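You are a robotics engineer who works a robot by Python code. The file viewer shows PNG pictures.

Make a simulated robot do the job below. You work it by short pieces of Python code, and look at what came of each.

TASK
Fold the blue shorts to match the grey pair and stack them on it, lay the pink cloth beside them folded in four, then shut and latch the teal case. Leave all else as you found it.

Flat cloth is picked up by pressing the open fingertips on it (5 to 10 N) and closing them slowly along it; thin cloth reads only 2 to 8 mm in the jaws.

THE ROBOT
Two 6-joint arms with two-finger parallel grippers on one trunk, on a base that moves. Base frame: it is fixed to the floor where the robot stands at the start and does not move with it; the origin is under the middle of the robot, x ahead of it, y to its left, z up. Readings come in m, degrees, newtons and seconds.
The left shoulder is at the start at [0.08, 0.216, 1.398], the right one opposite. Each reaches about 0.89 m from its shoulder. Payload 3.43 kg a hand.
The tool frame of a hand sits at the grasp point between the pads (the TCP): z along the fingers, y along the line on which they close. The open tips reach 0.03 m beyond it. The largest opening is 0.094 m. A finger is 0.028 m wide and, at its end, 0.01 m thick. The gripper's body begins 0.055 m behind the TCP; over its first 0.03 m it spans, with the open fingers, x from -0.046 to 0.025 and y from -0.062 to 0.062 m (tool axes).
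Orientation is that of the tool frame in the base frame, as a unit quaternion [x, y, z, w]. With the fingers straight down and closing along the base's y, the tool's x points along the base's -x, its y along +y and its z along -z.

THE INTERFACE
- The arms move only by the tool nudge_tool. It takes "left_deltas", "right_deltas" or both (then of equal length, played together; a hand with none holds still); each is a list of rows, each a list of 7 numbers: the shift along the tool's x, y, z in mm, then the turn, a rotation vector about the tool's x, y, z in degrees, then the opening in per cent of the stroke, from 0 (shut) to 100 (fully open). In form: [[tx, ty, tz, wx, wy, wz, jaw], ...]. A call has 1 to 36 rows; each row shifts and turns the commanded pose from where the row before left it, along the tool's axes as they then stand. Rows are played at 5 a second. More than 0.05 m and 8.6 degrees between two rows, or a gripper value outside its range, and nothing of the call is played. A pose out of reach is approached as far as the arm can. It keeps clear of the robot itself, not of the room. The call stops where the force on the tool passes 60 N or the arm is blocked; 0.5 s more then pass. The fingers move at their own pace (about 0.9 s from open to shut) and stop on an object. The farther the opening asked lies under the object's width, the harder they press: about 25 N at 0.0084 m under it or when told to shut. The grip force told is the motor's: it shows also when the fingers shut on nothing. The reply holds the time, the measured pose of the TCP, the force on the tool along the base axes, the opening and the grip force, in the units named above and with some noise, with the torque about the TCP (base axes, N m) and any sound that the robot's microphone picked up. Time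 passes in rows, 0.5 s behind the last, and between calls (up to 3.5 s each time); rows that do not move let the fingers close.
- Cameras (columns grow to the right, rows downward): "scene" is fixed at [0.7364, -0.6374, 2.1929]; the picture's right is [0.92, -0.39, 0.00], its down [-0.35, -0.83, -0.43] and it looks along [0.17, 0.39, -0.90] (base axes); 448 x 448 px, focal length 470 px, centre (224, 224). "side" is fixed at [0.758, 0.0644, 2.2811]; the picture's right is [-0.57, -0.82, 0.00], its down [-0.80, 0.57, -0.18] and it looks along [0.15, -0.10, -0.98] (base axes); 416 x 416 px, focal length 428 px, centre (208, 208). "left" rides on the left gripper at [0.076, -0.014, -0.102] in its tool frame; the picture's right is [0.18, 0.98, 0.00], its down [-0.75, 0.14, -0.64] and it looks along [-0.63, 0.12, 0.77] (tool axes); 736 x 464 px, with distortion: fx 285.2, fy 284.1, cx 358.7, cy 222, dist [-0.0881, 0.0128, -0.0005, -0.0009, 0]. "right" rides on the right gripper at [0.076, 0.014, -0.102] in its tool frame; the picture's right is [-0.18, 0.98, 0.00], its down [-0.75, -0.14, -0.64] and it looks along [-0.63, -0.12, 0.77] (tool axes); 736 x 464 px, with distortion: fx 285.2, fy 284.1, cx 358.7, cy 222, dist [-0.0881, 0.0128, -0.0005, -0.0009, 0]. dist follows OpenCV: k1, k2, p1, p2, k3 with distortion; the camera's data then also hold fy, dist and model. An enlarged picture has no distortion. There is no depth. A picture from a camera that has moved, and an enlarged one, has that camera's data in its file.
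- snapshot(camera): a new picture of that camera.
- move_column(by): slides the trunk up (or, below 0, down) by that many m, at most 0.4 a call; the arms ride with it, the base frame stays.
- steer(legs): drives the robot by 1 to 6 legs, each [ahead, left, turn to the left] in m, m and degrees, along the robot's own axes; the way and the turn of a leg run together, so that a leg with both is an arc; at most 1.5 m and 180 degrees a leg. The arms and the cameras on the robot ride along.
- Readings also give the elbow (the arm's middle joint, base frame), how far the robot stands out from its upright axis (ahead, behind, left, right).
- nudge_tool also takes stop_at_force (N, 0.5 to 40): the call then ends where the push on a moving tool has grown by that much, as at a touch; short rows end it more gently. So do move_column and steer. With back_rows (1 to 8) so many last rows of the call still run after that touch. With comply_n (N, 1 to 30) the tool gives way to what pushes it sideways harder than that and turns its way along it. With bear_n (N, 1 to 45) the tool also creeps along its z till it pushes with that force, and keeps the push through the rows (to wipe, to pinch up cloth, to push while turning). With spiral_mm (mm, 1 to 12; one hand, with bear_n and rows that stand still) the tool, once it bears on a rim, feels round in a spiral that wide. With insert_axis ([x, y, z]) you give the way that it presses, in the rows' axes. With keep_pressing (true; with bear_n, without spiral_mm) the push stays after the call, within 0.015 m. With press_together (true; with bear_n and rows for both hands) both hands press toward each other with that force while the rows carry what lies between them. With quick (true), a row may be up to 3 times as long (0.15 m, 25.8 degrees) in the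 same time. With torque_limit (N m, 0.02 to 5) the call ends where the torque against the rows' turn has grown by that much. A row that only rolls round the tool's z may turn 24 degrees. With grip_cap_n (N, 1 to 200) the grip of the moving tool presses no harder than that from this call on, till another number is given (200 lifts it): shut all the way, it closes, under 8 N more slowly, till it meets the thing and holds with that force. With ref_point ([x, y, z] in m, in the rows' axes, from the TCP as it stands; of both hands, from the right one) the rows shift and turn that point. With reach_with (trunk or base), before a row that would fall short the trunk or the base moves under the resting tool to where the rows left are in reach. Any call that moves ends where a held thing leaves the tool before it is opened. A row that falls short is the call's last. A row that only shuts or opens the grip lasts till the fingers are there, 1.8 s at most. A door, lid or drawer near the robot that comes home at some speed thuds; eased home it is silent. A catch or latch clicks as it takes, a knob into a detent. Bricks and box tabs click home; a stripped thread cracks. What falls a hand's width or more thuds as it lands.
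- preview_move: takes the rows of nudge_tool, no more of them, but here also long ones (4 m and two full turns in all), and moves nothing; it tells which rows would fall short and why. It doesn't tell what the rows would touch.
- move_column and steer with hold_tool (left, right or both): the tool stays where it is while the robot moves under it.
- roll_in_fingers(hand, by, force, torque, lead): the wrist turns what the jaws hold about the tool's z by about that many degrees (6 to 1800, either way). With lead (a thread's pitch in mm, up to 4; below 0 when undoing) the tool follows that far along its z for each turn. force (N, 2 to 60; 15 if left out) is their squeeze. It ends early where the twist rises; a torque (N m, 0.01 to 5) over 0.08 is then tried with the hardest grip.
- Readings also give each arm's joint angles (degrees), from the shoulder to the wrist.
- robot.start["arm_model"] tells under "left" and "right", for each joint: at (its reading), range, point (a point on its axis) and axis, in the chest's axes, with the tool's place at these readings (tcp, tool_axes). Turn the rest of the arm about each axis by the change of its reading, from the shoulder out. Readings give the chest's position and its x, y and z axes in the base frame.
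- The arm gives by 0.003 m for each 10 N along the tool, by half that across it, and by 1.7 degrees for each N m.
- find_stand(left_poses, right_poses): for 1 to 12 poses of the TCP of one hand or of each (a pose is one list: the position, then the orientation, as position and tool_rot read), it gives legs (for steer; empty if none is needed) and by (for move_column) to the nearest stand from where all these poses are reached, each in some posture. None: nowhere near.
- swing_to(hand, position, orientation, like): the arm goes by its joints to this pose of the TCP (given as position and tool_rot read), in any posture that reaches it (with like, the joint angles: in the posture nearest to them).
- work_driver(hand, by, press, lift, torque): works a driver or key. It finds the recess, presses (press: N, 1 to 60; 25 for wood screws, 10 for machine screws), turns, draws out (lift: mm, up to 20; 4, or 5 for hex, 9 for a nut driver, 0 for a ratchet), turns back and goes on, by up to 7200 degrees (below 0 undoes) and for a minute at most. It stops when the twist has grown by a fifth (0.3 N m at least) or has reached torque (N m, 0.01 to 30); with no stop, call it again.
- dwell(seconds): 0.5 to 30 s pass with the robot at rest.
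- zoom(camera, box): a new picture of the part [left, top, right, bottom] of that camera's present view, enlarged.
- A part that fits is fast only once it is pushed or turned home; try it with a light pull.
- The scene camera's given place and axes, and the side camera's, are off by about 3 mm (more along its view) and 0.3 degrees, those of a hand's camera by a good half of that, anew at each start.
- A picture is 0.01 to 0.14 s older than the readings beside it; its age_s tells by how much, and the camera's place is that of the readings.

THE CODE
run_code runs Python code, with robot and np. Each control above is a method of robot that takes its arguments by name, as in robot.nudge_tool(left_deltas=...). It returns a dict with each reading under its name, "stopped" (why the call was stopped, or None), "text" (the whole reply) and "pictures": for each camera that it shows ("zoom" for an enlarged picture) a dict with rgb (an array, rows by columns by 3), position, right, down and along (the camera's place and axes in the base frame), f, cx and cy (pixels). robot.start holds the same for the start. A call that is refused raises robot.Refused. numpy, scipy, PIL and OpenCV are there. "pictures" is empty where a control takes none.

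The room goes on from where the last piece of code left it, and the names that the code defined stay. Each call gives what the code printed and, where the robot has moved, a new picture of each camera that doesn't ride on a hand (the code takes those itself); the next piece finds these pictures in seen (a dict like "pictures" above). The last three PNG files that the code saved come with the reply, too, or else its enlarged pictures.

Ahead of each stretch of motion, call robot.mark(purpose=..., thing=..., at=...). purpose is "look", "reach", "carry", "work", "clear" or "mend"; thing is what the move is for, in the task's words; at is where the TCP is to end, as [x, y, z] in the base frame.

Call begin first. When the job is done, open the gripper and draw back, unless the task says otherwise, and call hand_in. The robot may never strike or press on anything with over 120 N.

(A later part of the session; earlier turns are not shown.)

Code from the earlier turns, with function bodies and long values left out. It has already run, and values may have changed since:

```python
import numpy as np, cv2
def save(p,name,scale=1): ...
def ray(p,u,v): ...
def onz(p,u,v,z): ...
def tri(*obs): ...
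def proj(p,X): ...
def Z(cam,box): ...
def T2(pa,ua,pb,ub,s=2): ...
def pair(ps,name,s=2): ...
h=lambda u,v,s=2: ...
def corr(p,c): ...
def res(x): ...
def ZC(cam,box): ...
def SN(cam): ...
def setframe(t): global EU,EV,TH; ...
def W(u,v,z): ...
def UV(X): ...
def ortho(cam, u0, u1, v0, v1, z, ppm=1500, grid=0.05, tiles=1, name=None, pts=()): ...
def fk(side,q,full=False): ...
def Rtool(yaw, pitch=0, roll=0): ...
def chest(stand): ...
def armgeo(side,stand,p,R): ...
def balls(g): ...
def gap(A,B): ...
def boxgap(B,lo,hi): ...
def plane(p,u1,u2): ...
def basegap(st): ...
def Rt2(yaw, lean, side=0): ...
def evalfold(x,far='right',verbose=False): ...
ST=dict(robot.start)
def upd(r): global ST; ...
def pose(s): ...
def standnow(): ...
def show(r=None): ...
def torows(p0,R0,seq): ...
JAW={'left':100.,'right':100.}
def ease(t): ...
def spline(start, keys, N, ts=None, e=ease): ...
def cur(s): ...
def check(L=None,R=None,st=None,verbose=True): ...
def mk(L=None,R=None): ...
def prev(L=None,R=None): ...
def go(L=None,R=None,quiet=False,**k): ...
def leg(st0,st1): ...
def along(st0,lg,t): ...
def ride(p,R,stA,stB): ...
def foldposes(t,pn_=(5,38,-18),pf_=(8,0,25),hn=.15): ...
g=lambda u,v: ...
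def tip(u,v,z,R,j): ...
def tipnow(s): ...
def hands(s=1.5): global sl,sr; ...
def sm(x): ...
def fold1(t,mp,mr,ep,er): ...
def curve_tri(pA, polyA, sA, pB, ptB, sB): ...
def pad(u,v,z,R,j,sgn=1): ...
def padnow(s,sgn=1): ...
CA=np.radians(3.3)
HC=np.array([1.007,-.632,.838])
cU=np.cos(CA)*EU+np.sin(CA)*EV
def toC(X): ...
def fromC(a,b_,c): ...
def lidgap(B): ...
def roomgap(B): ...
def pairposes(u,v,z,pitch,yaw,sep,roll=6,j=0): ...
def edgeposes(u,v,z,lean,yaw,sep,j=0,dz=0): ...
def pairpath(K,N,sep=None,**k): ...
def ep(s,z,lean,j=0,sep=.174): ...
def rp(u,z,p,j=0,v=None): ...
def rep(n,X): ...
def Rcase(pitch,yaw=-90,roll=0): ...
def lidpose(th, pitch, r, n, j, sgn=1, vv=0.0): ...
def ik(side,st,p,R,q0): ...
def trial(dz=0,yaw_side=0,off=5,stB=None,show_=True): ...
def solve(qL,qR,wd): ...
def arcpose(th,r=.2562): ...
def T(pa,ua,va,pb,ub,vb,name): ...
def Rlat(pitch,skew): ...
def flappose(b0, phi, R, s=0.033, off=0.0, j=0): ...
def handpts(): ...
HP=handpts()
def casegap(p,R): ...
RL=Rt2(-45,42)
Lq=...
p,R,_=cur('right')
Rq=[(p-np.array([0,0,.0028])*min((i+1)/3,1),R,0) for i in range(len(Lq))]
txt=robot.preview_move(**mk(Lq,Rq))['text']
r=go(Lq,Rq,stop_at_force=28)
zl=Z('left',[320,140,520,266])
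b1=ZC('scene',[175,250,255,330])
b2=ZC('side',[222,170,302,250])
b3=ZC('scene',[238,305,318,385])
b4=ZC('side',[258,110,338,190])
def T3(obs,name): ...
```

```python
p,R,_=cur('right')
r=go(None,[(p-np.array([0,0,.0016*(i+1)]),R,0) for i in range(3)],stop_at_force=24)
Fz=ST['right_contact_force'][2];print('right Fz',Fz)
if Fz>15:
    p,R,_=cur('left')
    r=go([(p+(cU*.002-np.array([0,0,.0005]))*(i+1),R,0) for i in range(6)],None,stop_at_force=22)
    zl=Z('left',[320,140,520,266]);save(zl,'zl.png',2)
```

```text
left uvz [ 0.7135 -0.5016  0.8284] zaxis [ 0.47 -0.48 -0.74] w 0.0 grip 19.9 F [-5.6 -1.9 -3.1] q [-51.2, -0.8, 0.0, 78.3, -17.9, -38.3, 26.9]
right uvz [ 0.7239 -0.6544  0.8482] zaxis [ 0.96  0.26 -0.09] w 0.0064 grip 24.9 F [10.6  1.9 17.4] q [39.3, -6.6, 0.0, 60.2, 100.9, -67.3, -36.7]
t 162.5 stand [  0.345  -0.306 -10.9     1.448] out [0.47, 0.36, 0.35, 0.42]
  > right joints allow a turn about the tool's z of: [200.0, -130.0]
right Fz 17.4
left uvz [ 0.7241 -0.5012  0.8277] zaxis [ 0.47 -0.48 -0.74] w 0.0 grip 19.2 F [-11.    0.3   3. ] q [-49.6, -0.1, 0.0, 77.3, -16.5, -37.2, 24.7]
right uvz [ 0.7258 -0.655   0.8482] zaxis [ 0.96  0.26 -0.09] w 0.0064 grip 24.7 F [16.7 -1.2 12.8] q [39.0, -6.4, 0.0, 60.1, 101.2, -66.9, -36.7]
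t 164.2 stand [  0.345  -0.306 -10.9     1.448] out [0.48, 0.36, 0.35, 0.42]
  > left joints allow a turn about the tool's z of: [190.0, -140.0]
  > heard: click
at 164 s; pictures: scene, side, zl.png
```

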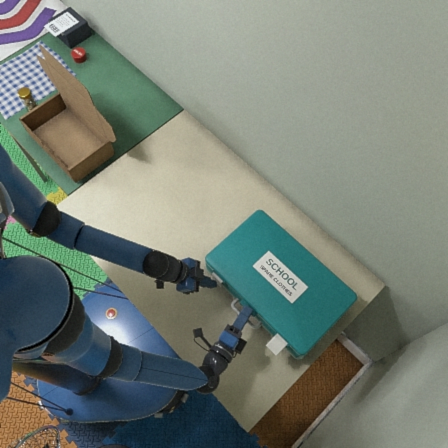

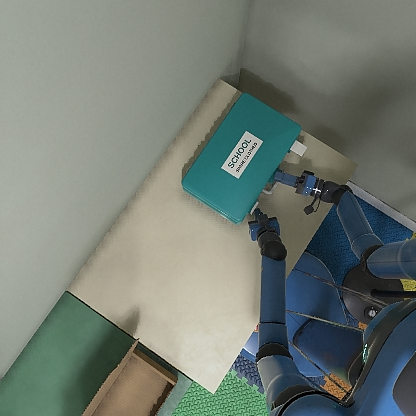

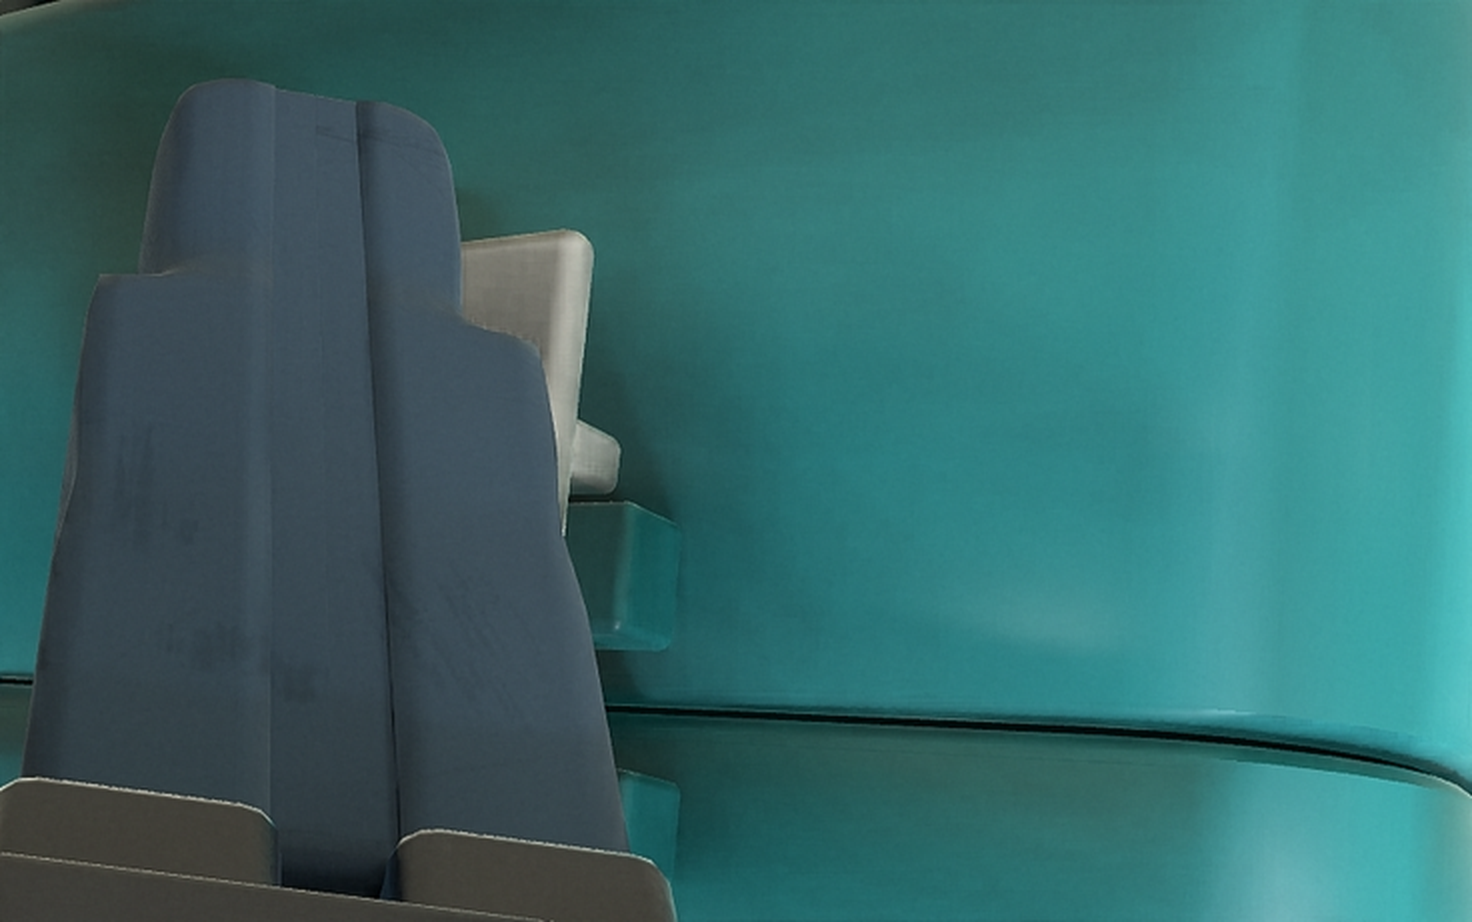

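```python
b1=ZC('scene',[175,250,255,330]);b2=ZC('side',[222,170,302,250])
b3=ZC('scene',[238,305,318,385]);b4=ZC('side',[258,110,338,190])
pair([b1,b2],'L.png');pair([b3,b4],'R.png')
```

```text
at 164 s; pictures: L.png, R.png
```

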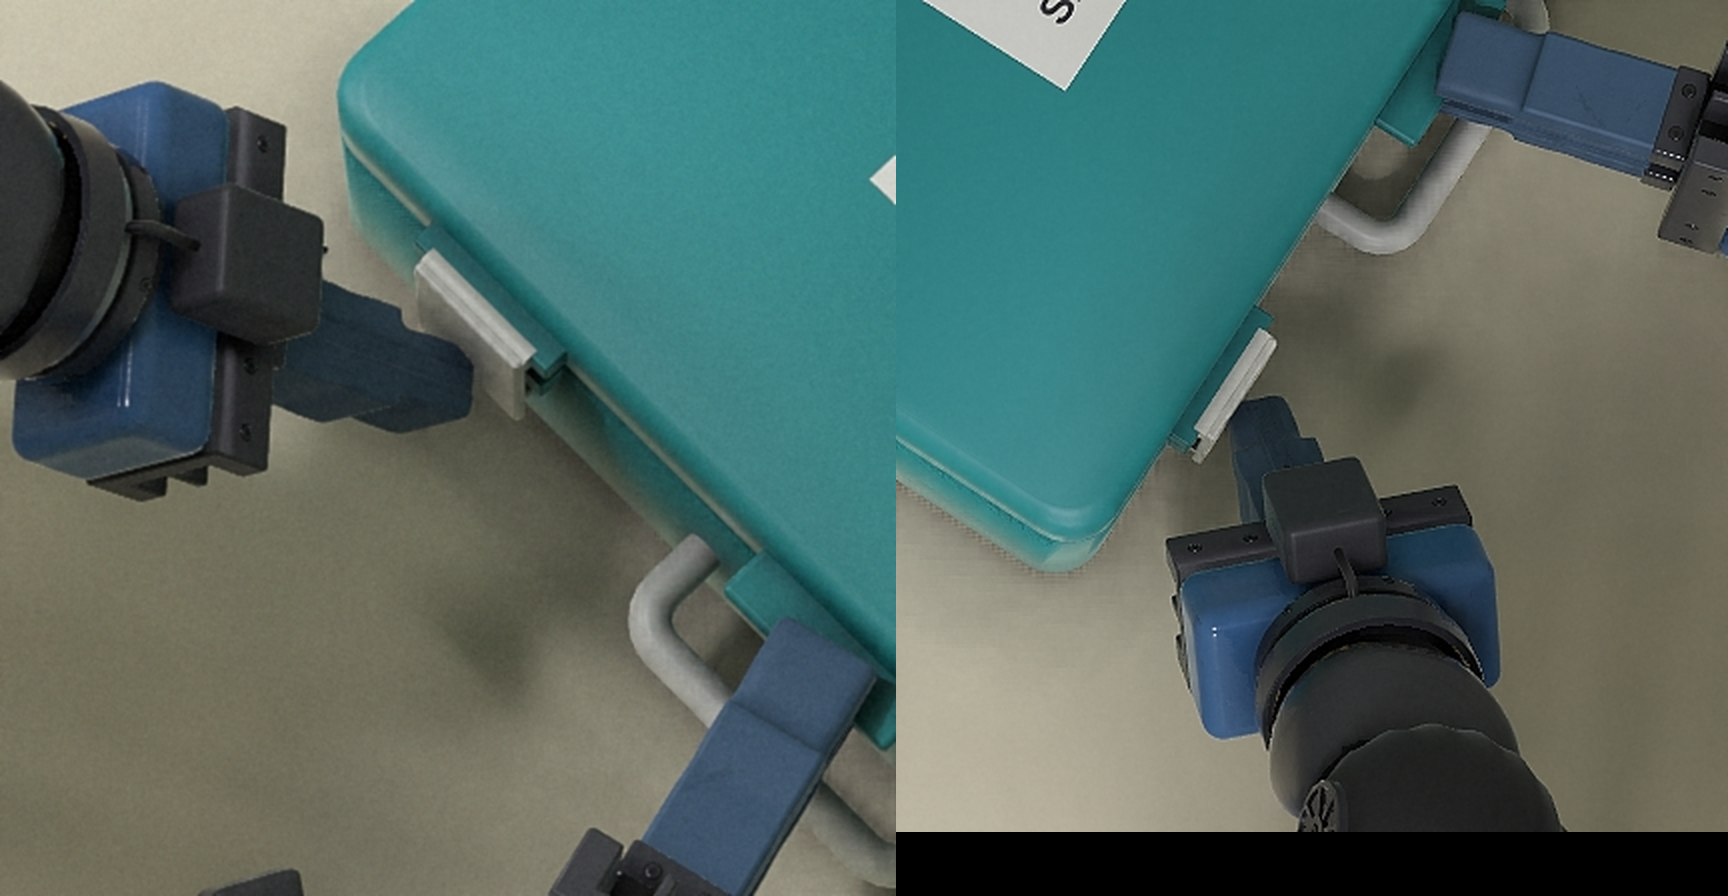

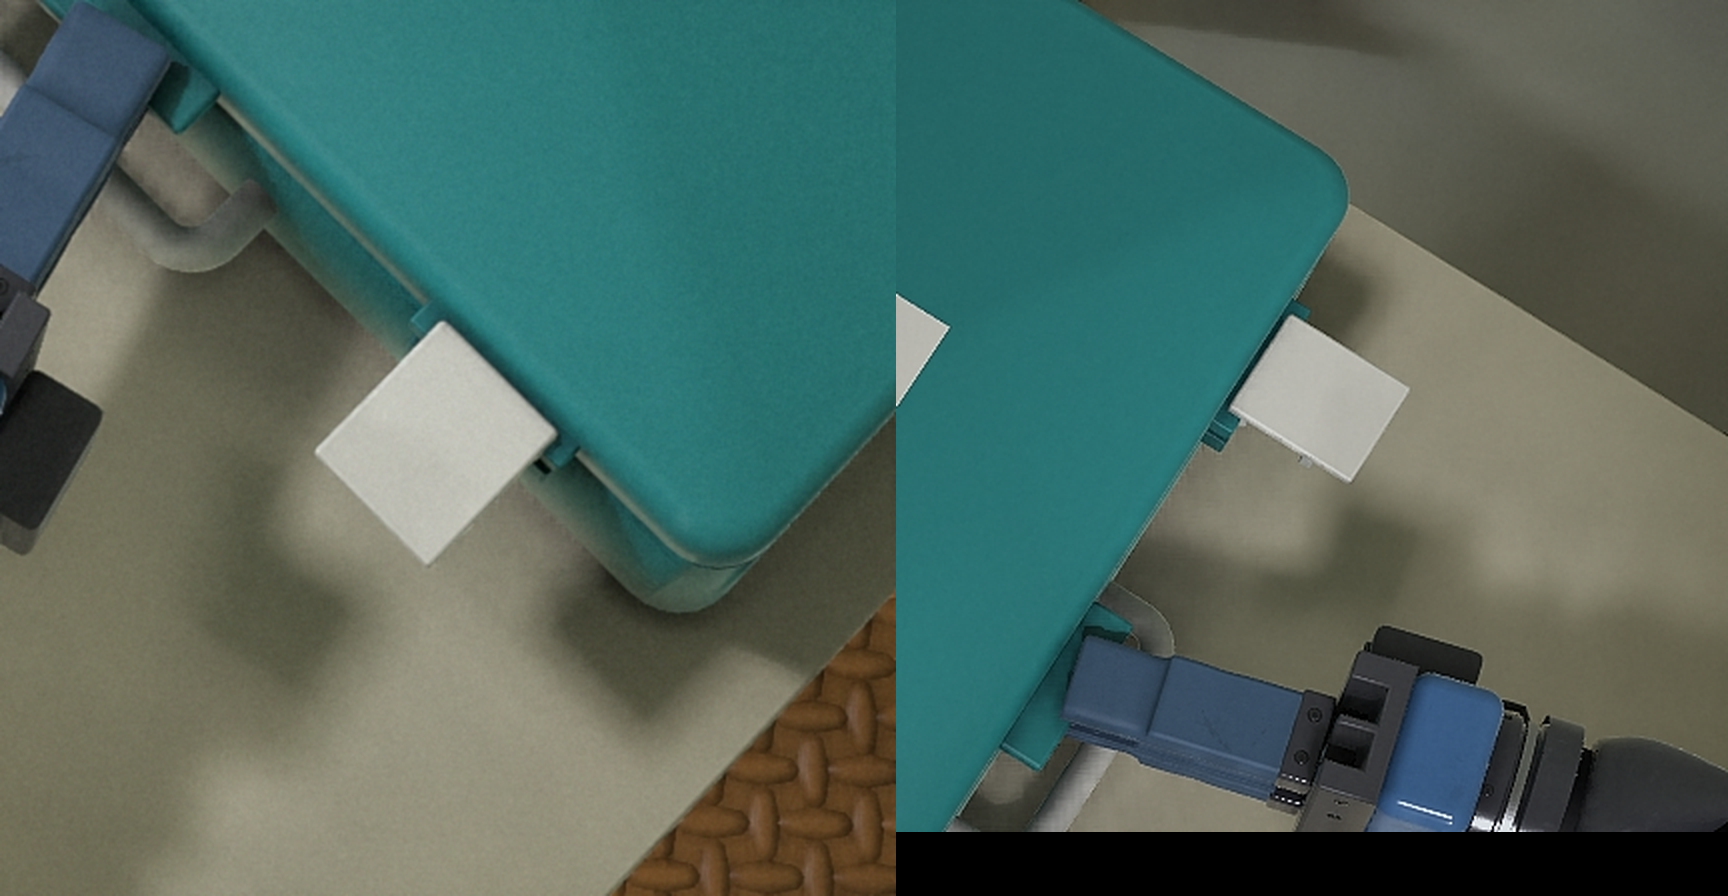

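```python
new=[T(b1,869,179,b2,1066,90,'label corner'),T(b1,724,587,b2,1413,145,'tab corner'),
T(b3,443,320,b4,1230,409,'R hinge left'),T(b3,557,433,b4,1291,314,'R hinge right'),T(b3,315,451,b4,1350,481,'R tip left'),T(b3,428,565,b4,1410,388,'R tip right')]
old=np.array([[-.1616,.0804],[-.2668,.0301],[-.2547,-.1097],[-.255,-.1486],[-.3017,-.1097],[-.3018,-.148]])
nw=np.array([UV(x)[:2] for x in new]);o0=old-old.mean(0);n0=nw-nw.mean(0)
CA_old,HC_old=CA,HC
CA=float(np.arctan2((o0[:,0]*n0[:,1]-o0[:,1]*n0[:,0]).sum(),(o0*n0).sum()))
R2=np.array([[np.cos(CA),-np.sin(CA)],[np.sin(CA),np.cos(CA)]]);t2=nw.mean(0)-R2@old.mean(0)
print('CA',np.degrees(CA),'HC',t2,'res',np.round((old@R2.T+t2-nw)*1000,1).tolist())
HC=(t2[0],t2[1],.838);cU=W(np.cos(CA),np.sin(CA),0);cV=W(-np.sin(CA),np.cos(CA),0)
print(cU,cV,[np.round(toC(x),4) for x in new])
T3([(zl,572/2,235/2),(b2,(1199-896)/2,461/2)],'L flap bottom-left outer')
T3([(b2,(1278-896)/2,340/2),(b1,520/2,367/2)],'L flap top-right outer')
T3([(b1,519/2,419/2),(b2,(1262-896)/2,368/2)],'~bottom right')
print(toC(W(*tipnow('left'))),toC(W(*tipnow('right'))))
```

```text
label corner [-0.1529  0.0752  0.0216] z 0.8596 [0.1, 0.1]
tab corner [-0.2602  0.0304  0.0104] z 0.8484 [0.3, 0.3]
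R hinge left [-0.255  -0.1097  0.0139] z 0.8519 [0.7, 0.7]
R hinge right [-0.257  -0.149   0.0144] z 0.8524 [0.4, 0.4]
R tip left [-0.3018 -0.1075  0.0146] z 0.8526 [0.4, 0.4]
R tip right [-0.3037 -0.1463  0.0144] z 0.8524 [0.4, 0.4]
CA 0.5493047439710326 HC [ 1.0125 -0.6443] res [[0.1, 0.2], [-0.1, -0.2], [0.2, -0.3], [-0.1, 0.2], [-0.1, -0.2], [-0.1, 0.3]]
[0.9307 0.3657 0.    ] [-0.3657  0.9307  0.    ] [array([-0.1617,  0.0802,  0.0216]), array([-0.2667,  0.0303,  0.0104]), array([-0.2549, -0.1094,  0.0139]), array([-0.2549, -0.1488,  0.0144]), array([-0.3016, -0.1095,  0.0146]), array([-0.3017, -0.1483,  0.0144])]
L flap bottom-left outer [-0.2636  0.1503 -0.0354] [0.5, 0.5]
L flap top-right outer [-0.2638  0.1105  0.0116] [0.7, 0.7]
~bottom right [-0.2641  0.111  -0.0351] [0.6, 0.6]
[-0.273   0.1313 -0.0325] [-0.2579 -0.0004  0.0075]
at 164 s; pictures: none, as the robot has not moved
```

```python
cUo=W(np.cos(CA_old),np.sin(CA_old),0)
cmdL=(Lq[-1][0]+cUo*.012-np.array([0,0,.003]),Lq[-1][1],0)
cmdR=(Rq[-1][0]-np.array([0,0,.0048]),Rq[-1][1],0)
print('cmd-meas L',np.round(UV(cmdL[0]-pose('left')[0]),4),'R',np.round(UV(cmdR[0]-pose('right')[0]),4))
up=np.array([0,0,1.])
RH=Rt2(-45,27);X=fromC(-.15,.0,.0212)
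def lowtip(X,R,dz,j):
    return (X+up*(dz+.013*abs(R[2,0]))-R[:,2]*.03,R,j)
pl,Rl,_=cur('left')
kL=[(pl-cU*.016+up*.004,Rl,0),(pl-cU*.016+up*.06,Rl,0),lowtip(fromC(-.225,.085,.0212),Rt2(-45,35),.05,40),lowtip(X,RH,.003,70)]
N=20
Lq2=spline(cmdL,kL,N,ts=[0,.12,.36,.6,1])
Lq2=[(x[0],x[1],x[2] if x[2]>15 else 0) for x in Lq2]
pr,Rr_,_=cur('right')
RR=Rlat(48,14)
f0=flappose(-.129,0,RR,off=.010)
tipr=pr+Rr_[:,2]*.03
def tp(t,R,j):return (t-R[:,2]*.03,R,j)
base=cmdR[0]+up*.0055
kR=[(base,cmdR[1],20),(base,cmdR[1],20),(base-Rr_[:,2]*.028,cmdR[1],20),tp(fromC(-.296,-.05,.05),Rlat(68,15),0),f0]
Rq3=spline(cmdR,kR,N,ts=[0,.05,.14,.32,.62,1])
Rq3=[(x[0],x[1],0 if i<1 else (20 if i<11 else 0)) for i,x in enumerate(Rq3)]
def flapgap(p,R,b0=-.129):
    P=np.r_[HP,[[x,y,.03] for x in(-.014,.014) for y in(-.01,.01)]]
    X=toC(p+P@R.T);q=np.maximum(np.abs(X-np.array([-.278,b0,.009]))-np.array([.024,.02,.0065]),0);return round(float(np.linalg.norm(q,axis=1).min()),3)
for l,r_ in zip(Lq2,Rq3):print(np.round(toC(l[0]+l[1][:,2]*.03),3),round(l[2]),casegap(*l[:2])[0],'|',np.round(toC(r_[0]+r_[1][:,2]*.03),3),r_[2],flapgap(*r_[:2]))
check(Lq2,Rq3)
KW=dict(left_deltas=torows(*cmdL[:2],Lq2),right_deltas=torows(*cmdR[:2],Rq3))
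for k,v in KW.items():
    v=np.array(v);print(k,np.linalg.norm(v[:,:3],axis=1).max().round(1),np.linalg.norm(v[:,3:6],axis=1).max().round(1))
print(robot.preview_move(**KW)['text'])
```

```text
cmd-meas L [ 0.0041 -0.0009 -0.0031] R [-0.0036 -0.0002 -0.0056]
[-0.273  0.131 -0.035] 0 0.017 | [-0.262 -0.001  0.004] 0 0.052
[-0.279  0.131 -0.034] 0 0.022 | [-0.262 -0.001  0.007] 20 0.052
[-0.286  0.131 -0.032] 0 0.029 | [-0.262 -0.001  0.007] 20 0.052
[-0.289  0.131 -0.028] 0 0.033 | [-0.262 -0.001  0.007] 20 0.052
[-0.289  0.131 -0.021] 0 0.034 | [-0.264 -0.001  0.007] 20 0.053
[-0.289  0.131 -0.007] 0 0.034 | [-0.274 -0.003  0.008] 20 0.059
[-0.289  0.131  0.01 ] 0 0.04 | [-0.286 -0.006  0.009] 20 0.066
[-0.289  0.131  0.027] 0 0.05 | [-0.29  -0.011  0.011] 20 0.067
[-0.28   0.125  0.045] 0 0.054 | [-0.292 -0.019  0.022] 20 0.067
[-0.257  0.109  0.065] 23 0.06 | [-0.294 -0.03   0.037] 20 0.063
[-0.233  0.091  0.077] 35 0.072 | [-0.295 -0.042  0.048] 20 0.058
[-0.216  0.077  0.078] 43 0.073 | [-0.296 -0.054  0.049] 0 0.048
[-0.202  0.063  0.077] 48 0.072 | [-0.296 -0.066  0.048] 0 0.037
[-0.189  0.05   0.073] 53 0.069 | [-0.295 -0.078  0.046] 0 0.027
[-0.178  0.038  0.068] 57 0.064 | [-0.293 -0.089  0.043] 0 0.02
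[-0.169  0.027  0.06 ] 61 0.058 | [-0.291 -0.1    0.041] 0 0.017
[-0.162  0.017  0.052] 64 0.049 | [-0.289 -0.11   0.038] 0 0.015
[-0.156  0.01   0.043] 67 0.041 | [-0.288 -0.118  0.036] 0 0.012
[-0.152  0.004  0.036] 69 0.034 | [-0.286 -0.124  0.034] 0 0.01
[-0.15  0.    0.03] 70 0.028 | [-0.285 -0.128  0.032] 0 0.009
{'arms': (0.065, 3), 'box': (0.307, 7), 'wall': (0.243, 19), 'fan': (0.069, 9), 'lid': (-0.018, 0), 'reachL': (0.006, 19), 'reachR': (0.056, 0), 'wpL': (57.051, 11), 'wpR': (42.278, 6), 'yawL': (54.67, 7), 'yawR': (57.137, 11)}
left_deltas 35.0 2.2
right_deltas 19.8 3.8
right hand would fall short: row 11 (row 11: the arm would meet the robot's body; short by 0.01 m and 2.0 degrees; another posture of the arm reaches the last pose; with reach_with the robot looks for a place from which the rows are in reach)
at 164 s; pictures: scene, side
```

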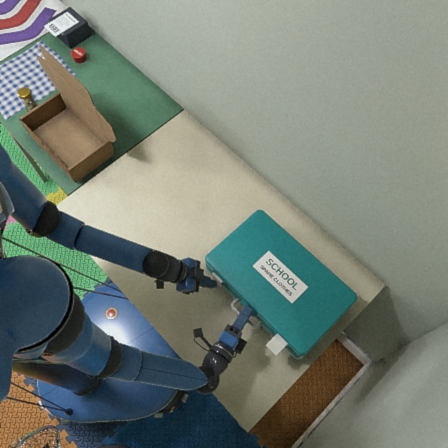

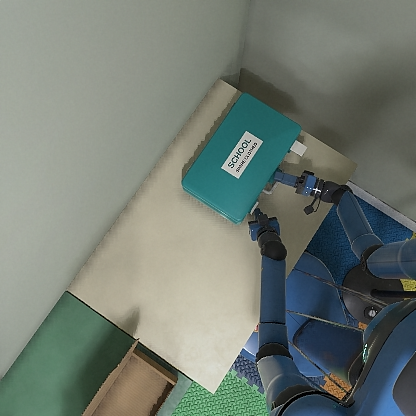

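```python
RH=Rt2(-47,30);X=fromC(-.165,.01,.0212)
kL=[(pl-cU*.016+up*.004,Rl,0),(pl-cU*.016+up*.06,Rl,0),lowtip(fromC(-.23,.085,.0212),Rt2(-46,36),.04,40),lowtip(X,RH,.003,70)]
Lq2=spline(cmdL,kL,N,ts=[0,.12,.38,.62,1]);Lq2=[(x[0],x[1],x[2] if x[2]>15 else 0) for x in Lq2]
for a_,pt,sk,c_,pe in[(-.285,62,14,.045,45),(-.285,56,12,.045,42),(-.285,70,16,.04,48),(-.28,60,16,.045,42)]:
    RR=Rlat(pe,14);f0=flappose(-.129,0,RR,off=.010)
    kR=[(base,cmdR[1],20),(base,cmdR[1],20),(base-Rr_[:,2]*.022,cmdR[1],20),tp(fromC(a_,-.06,c_),Rlat(pt,sk),0),f0]
    Rq3=spline(cmdR,kR,N,ts=[0,.05,.14,.32,.64,1]);Rq3=[(x[0],x[1],0 if i<1 else (20 if i<11 else 0)) for i,x in enumerate(Rq3)]
    KW=dict(left_deltas=torows(*cmdL[:2],Lq2),right_deltas=torows(*cmdR[:2],Rq3))
    t_=robot.preview_move(**KW)['text'];print(a_,pt,sk,t_[:150],min(flapgap(*x[:2]) for x in Rq3))
    if 'every row' in t_:break
check(Lq2,Rq3)
for l,r_ in zip(Lq2,Rq3):print(np.round(toC(l[0]+l[1][:,2]*.03),3),round(l[2]),casegap(*l[:2])[0],'|',np.round(toC(r_[0]+r_[1][:,2]*.03),3),r_[2],flapgap(*r_[:2]))
```

```text
-0.285 62 14 every row is in reach 0.009
{'arms': (0.065, 3), 'box': (0.307, 7), 'wall': (0.26, 19), 'fan': (0.067, 9), 'lid': (-0.018, 0), 'reachL': (0.026, 19), 'reachR': (0.056, 0), 'wpL': (60.06, 11), 'wpR': (43.17, 6), 'yawL': (54.67, 7), 'yawR': (60.426, 10)}
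[-0.273  0.131 -0.035] 0 0.017 | [-0.262 -0.001  0.004] 0 0.052
[-0.279  0.131 -0.034] 0 0.022 | [-0.262 -0.001  0.007] 20 0.052
[-0.285  0.131 -0.032] 0 0.029 | [-0.262 -0.001  0.007] 20 0.052
[-0.289  0.131 -0.028] 0 0.033 | [-0.262 -0.001  0.007] 20 0.052
[-0.289  0.131 -0.021] 0 0.034 | [-0.263 -0.001  0.007] 20 0.053
[-0.289  0.131 -0.009] 0 0.034 | [-0.272 -0.002  0.008] 20 0.057
[-0.289  0.131  0.007] 0 0.038 | [-0.281 -0.005  0.009] 20 0.063
[-0.289  0.131  0.023] 0 0.047 | [-0.283 -0.009  0.01 ] 20 0.062
[-0.285  0.128  0.038] 0 0.053 | [-0.283 -0.019  0.019] 20 0.059
[-0.266  0.114  0.054] 20 0.053 | [-0.284 -0.032  0.031] 20 0.058
[-0.243  0.096  0.066] 32 0.06 | [-0.284 -0.047  0.042] 20 0.05
[-0.226  0.081  0.069] 42 0.063 | [-0.285 -0.06   0.045] 0 0.04
[-0.212  0.068  0.068] 47 0.062 | [-0.285 -0.072  0.044] 0 0.029
[-0.201  0.055  0.065] 52 0.06 | [-0.285 -0.084  0.042] 0 0.021
[-0.191  0.044  0.061] 56 0.056 | [-0.285 -0.094  0.04 ] 0 0.017
[-0.182  0.034  0.055] 60 0.051 | [-0.285 -0.104  0.038] 0 0.015
[-0.176  0.026  0.048] 64 0.045 | [-0.285 -0.113  0.036] 0 0.013
[-0.171  0.019  0.041] 67 0.038 | [-0.285 -0.12   0.034] 0 0.012
[-0.167  0.013  0.035] 69 0.032 | [-0.285 -0.125  0.033] 0 0.01
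[-0.165  0.01   0.031] 70 0.028 | [-0.285 -0.128  0.032] 0 0.009
at 164 s; pictures: scene, side
```

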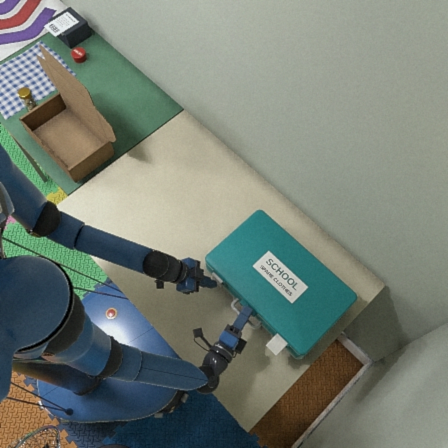

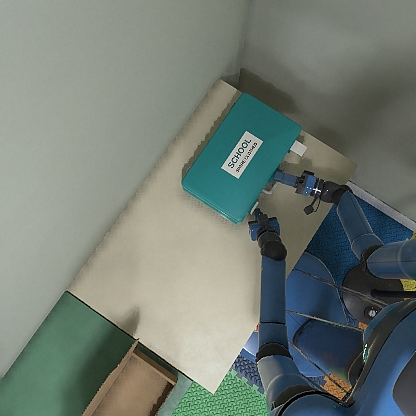

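```python
robot.mark(purpose='reach',thing='right latch of the teal case',at=[float(x) for x in Rq3[-1][0]])
r=upd(robot.nudge_tool(**KW));JAW['left']=70;JAW['right']=0;show(r)
print('err L',np.round(UV(pose('left')[0]-Lq2[-1][0]),4),'R',np.round(UV(pose('right')[0]-Rq3[-1][0]),4))
hands()
c3=ZC('scene',[238,305,318,385]);c4=ZC('side',[258,110,338,190]);pair([c3,c4],'R.png')
```

```text
left uvz [ 0.8379 -0.6247  0.8943] zaxis [ 0.34 -0.37 -0.87] w 0.066 grip 0.0 F [ 1.4  0.4 -1.1] q [-44.4, 33.2, 0.0, 46.5, -5.3, -49.9, 10.6]
right uvz [ 0.7096 -0.7809  0.8908] zaxis [ 0.68  0.18 -0.71] w 0.0 grip 17.6 F [0.4 1.  2.2] q [45.5, -1.9, 0.0, 90.0, 43.2, -75.4, 12.5]
t 168.8 stand [  0.345  -0.306 -10.9     1.448] out [0.59, 0.36, 0.35, 0.52]
  > left joints allow a turn about the tool's z of: [180.0, -160.0]
  > right joints allow a turn about the tool's z of: [160.0, -180.0]
err L [ 0.0007  0.0002 -0.0004] R [ 0.0014 -0.0003 -0.0001]
at 169 s; pictures: scene, side, sl.png, sr.png, R.png
```

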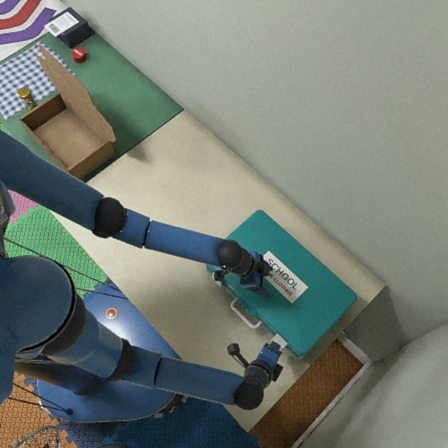

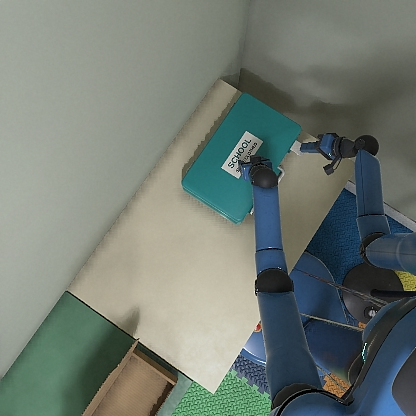

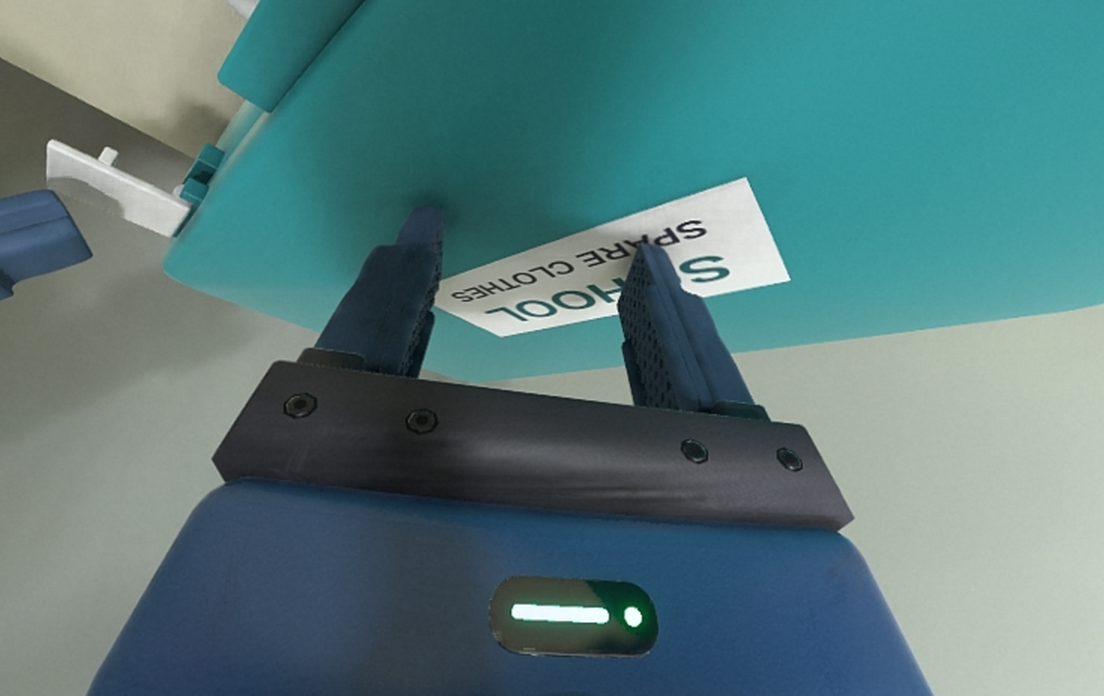

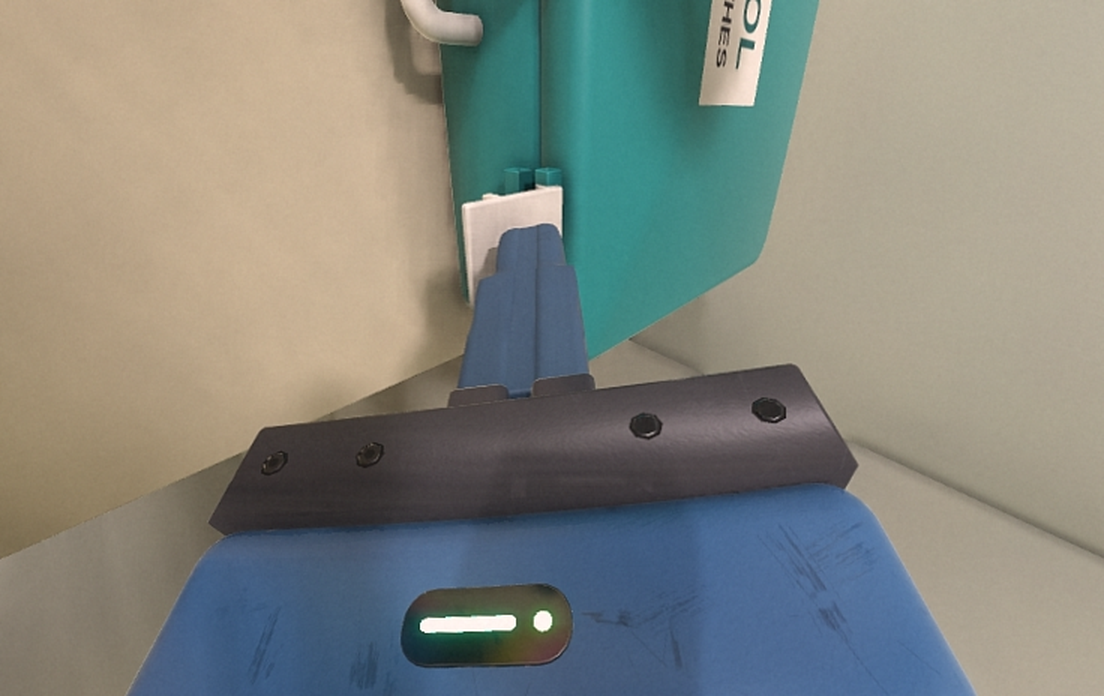

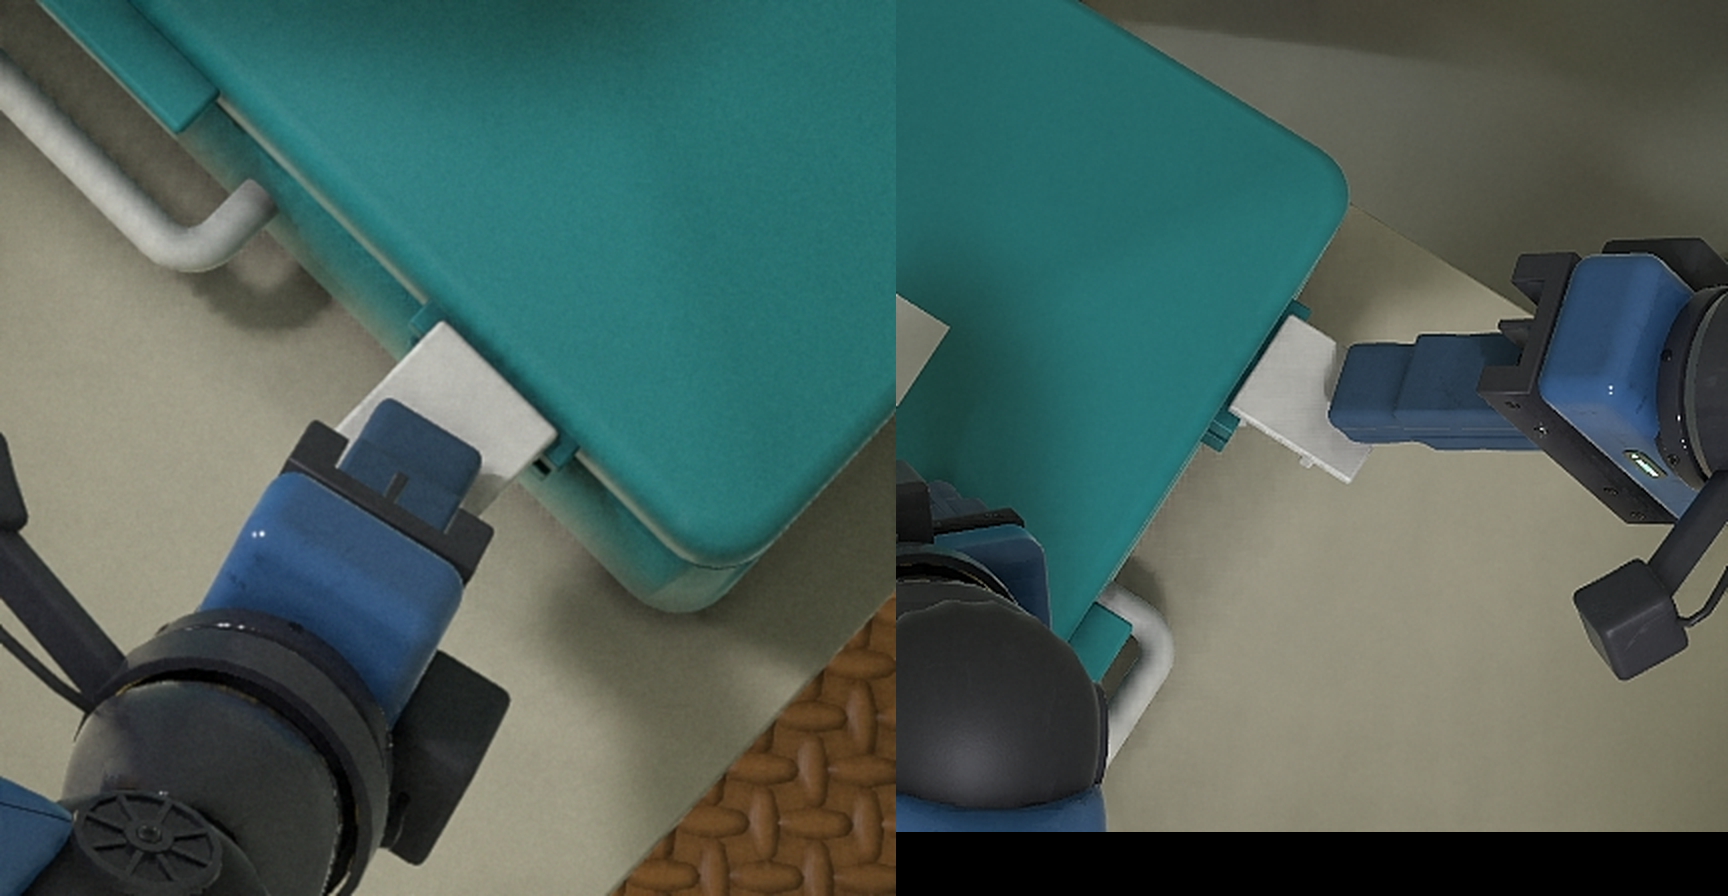

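```python
Rq4=[flappose(-.129,0,RR,off=.007),flappose(-.129,0,RR,off=.003),flappose(-.129,0,RR,off=-.001)]+[flappose(-.129,ph,RR,s=.034,off=-.0015) for ph in np.linspace(9,90,11)]+[flappose(-.129,90,RR,s=.034,off=-o) for o in(.004,.0062,.008)]
pl,Rl,_=cur('left')
Lq3=[(pl-up*.0095*min((i+1)/4,1),Rl,70) for i in range(len(Rq4))]
txt=robot.preview_move(**mk(Lq3,Rq4))['text'];print(txt,[casegap(*x[:2]) for x in Rq4[-2:]])
assert 'every row' in txt
robot.mark(purpose='work',thing='right latch of the teal case',at=[float(x) for x in Rq4[-4][0]])
r=go(Lq3,Rq4,stop_at_force=34)
print('past nominal',np.round(toC(pose('right')[0])-toC(flappose(-.129,90,RR,s=.034)[0]),4))
zr=Z('right',[260,80,460,206]);save(zr,'zr.png',1.5)
c3=ZC('scene',[238,305,318,385]);c4=ZC('side',[258,110,338,190]);pair([c3,c4],'R.png')
```

```text
every row is in reach [(0.023, 0.057), (0.022, 0.057)]
left uvz [ 0.8389 -0.6255  0.891 ] zaxis [ 0.35 -0.37 -0.86] w 0.0656 grip 0.0 F [3.4 2.4 7.1] q [-44.3, 34.1, 0.0, 44.0, -5.7, -47.9, 11.1]
right uvz [ 0.7227 -0.777   0.8295] zaxis [ 0.68  0.18 -0.71] w 0.0 grip 17.8 F [-5.9 -1.2  4. ] q [43.3, 1.8, 0.0, 74.2, 46.3, -65.4, 5.3]
t 172.7 stand [  0.345  -0.306 -10.9     1.448] out [0.59, 0.36, 0.35, 0.51]
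  > left joints allow a turn about the tool's z of: [180.0, -160.0]
  > right joints allow a turn about the tool's z of: [160.0, -170.0]
past nominal [0.0029 0.0006 0.0014]
at 173 s; pictures: scene, side, zr.png, R.png
```

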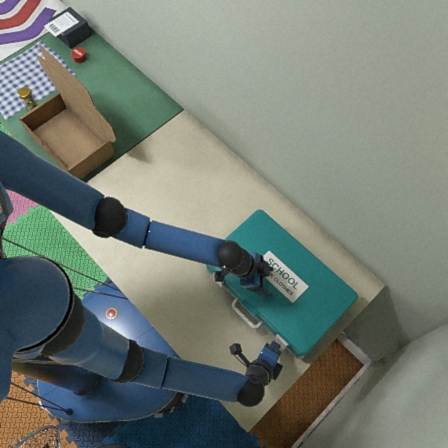

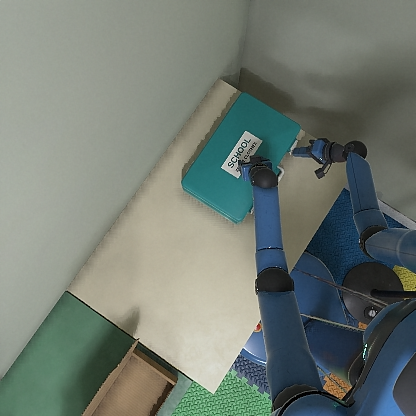

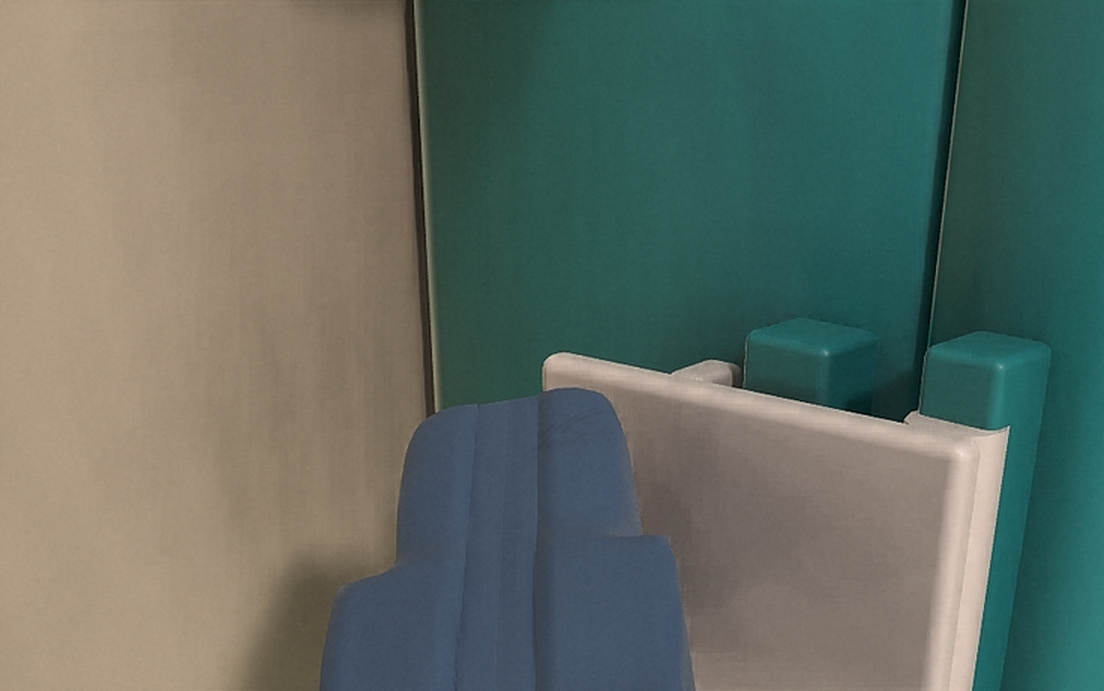

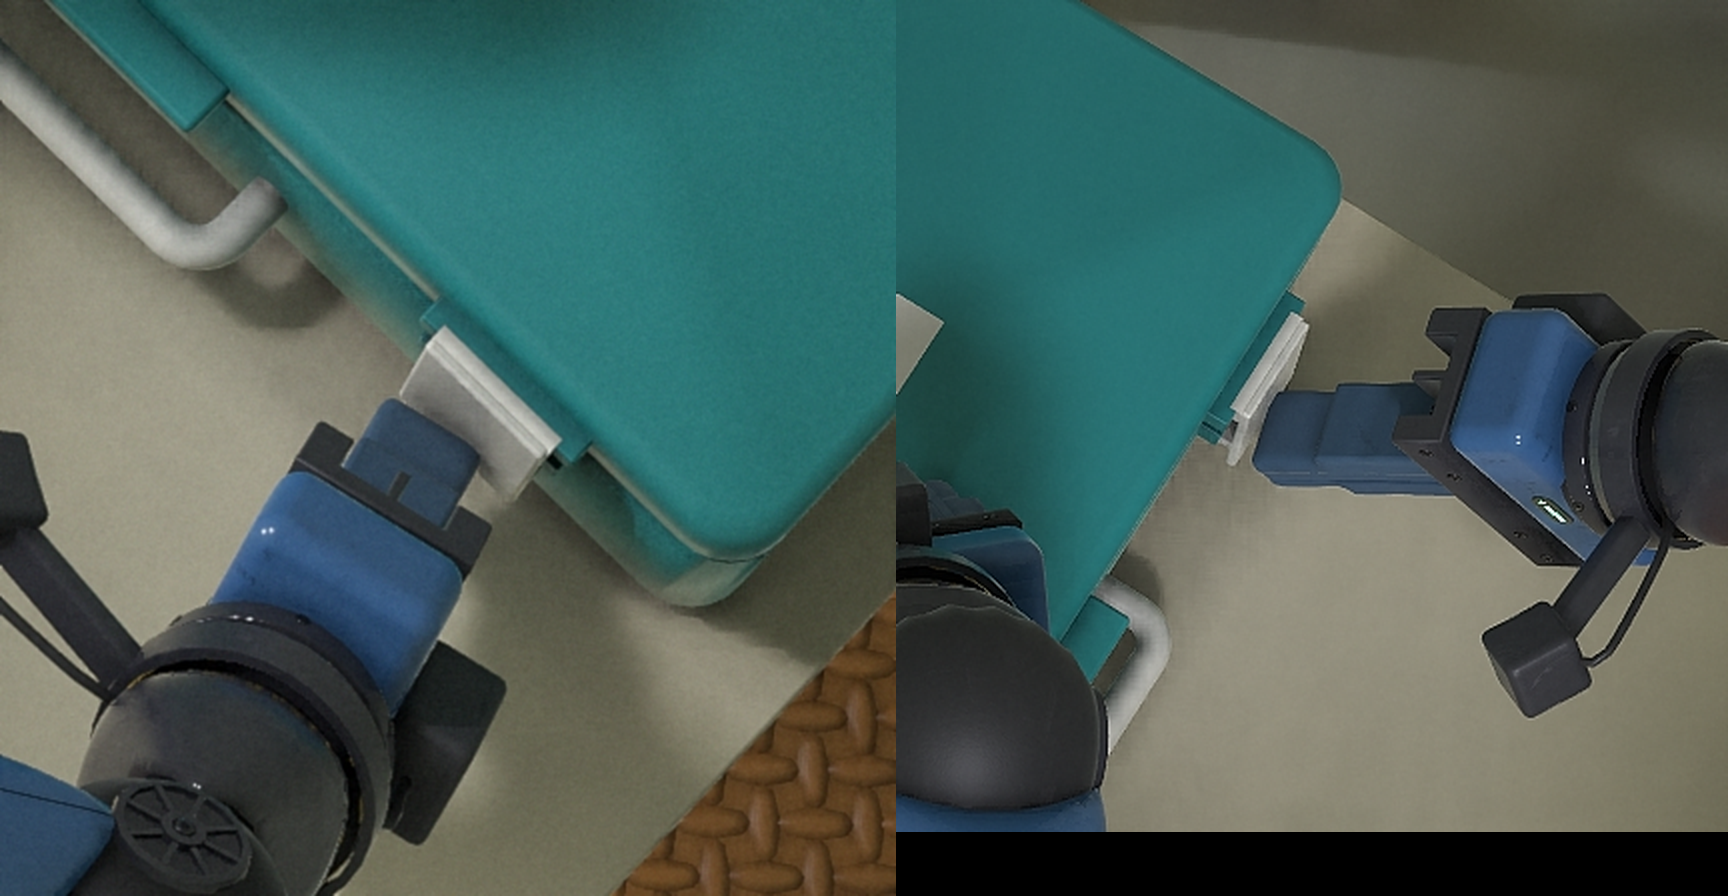

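```python
p,R,_=cur('left')
r=go([(p-up*.003*(i+1),R,70) for i in range(4)],None,stop_at_force=20)
Fz=ST['left_contact_force'][2];print('left Fz',Fz)
if Fz>15:
    p,R,_=cur('right')
    r=go(None,[(p+cU*.002*(i+1),R,0) for i in range(6)],stop_at_force=18)
zr=Z('right',[260,80,460,206]);save(zr,'zr.png',1.5)
c3=ZC('scene',[238,305,318,385]);c4=ZC('side',[258,110,338,190]);pair([c3,c4],'R.png')
```

```text
STOPPED stopped in row 4 (left hand): the force on the tool changed by as much as was asked; the commanded pose now lies on the row's line, as far along as the tool got
left uvz [ 0.8422 -0.6274  0.891 ] zaxis [ 0.35 -0.38 -0.86] w 0.066 grip 0.2 F [3.6 0.4 0.3] q [-44.3, 34.3, 0.0, 43.6, -6.0, -47.2, 11.3]
right uvz [ 0.7247 -0.7781  0.8277] zaxis [ 0.68  0.18 -0.71] w 0.0 grip 17.8 F [ 1.3 -1.3  1.9] q [43.2, 1.7, 0.0, 74.2, 46.2, -64.9, 5.4]
t 174.2 stand [  0.345  -0.306 -10.9     1.448] out [0.6, 0.36, 0.35, 0.51]
  > left joints allow a turn about the tool's z of: [180.0, -160.0]
  > stopped in row 4 (left hand): the force on the tool changed by as much as was asked; the commanded pose now lies on the row's line, as far along as the tool got
left Fz 0.3
at 174 s; pictures: scene, side, zr.png, R.png
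```

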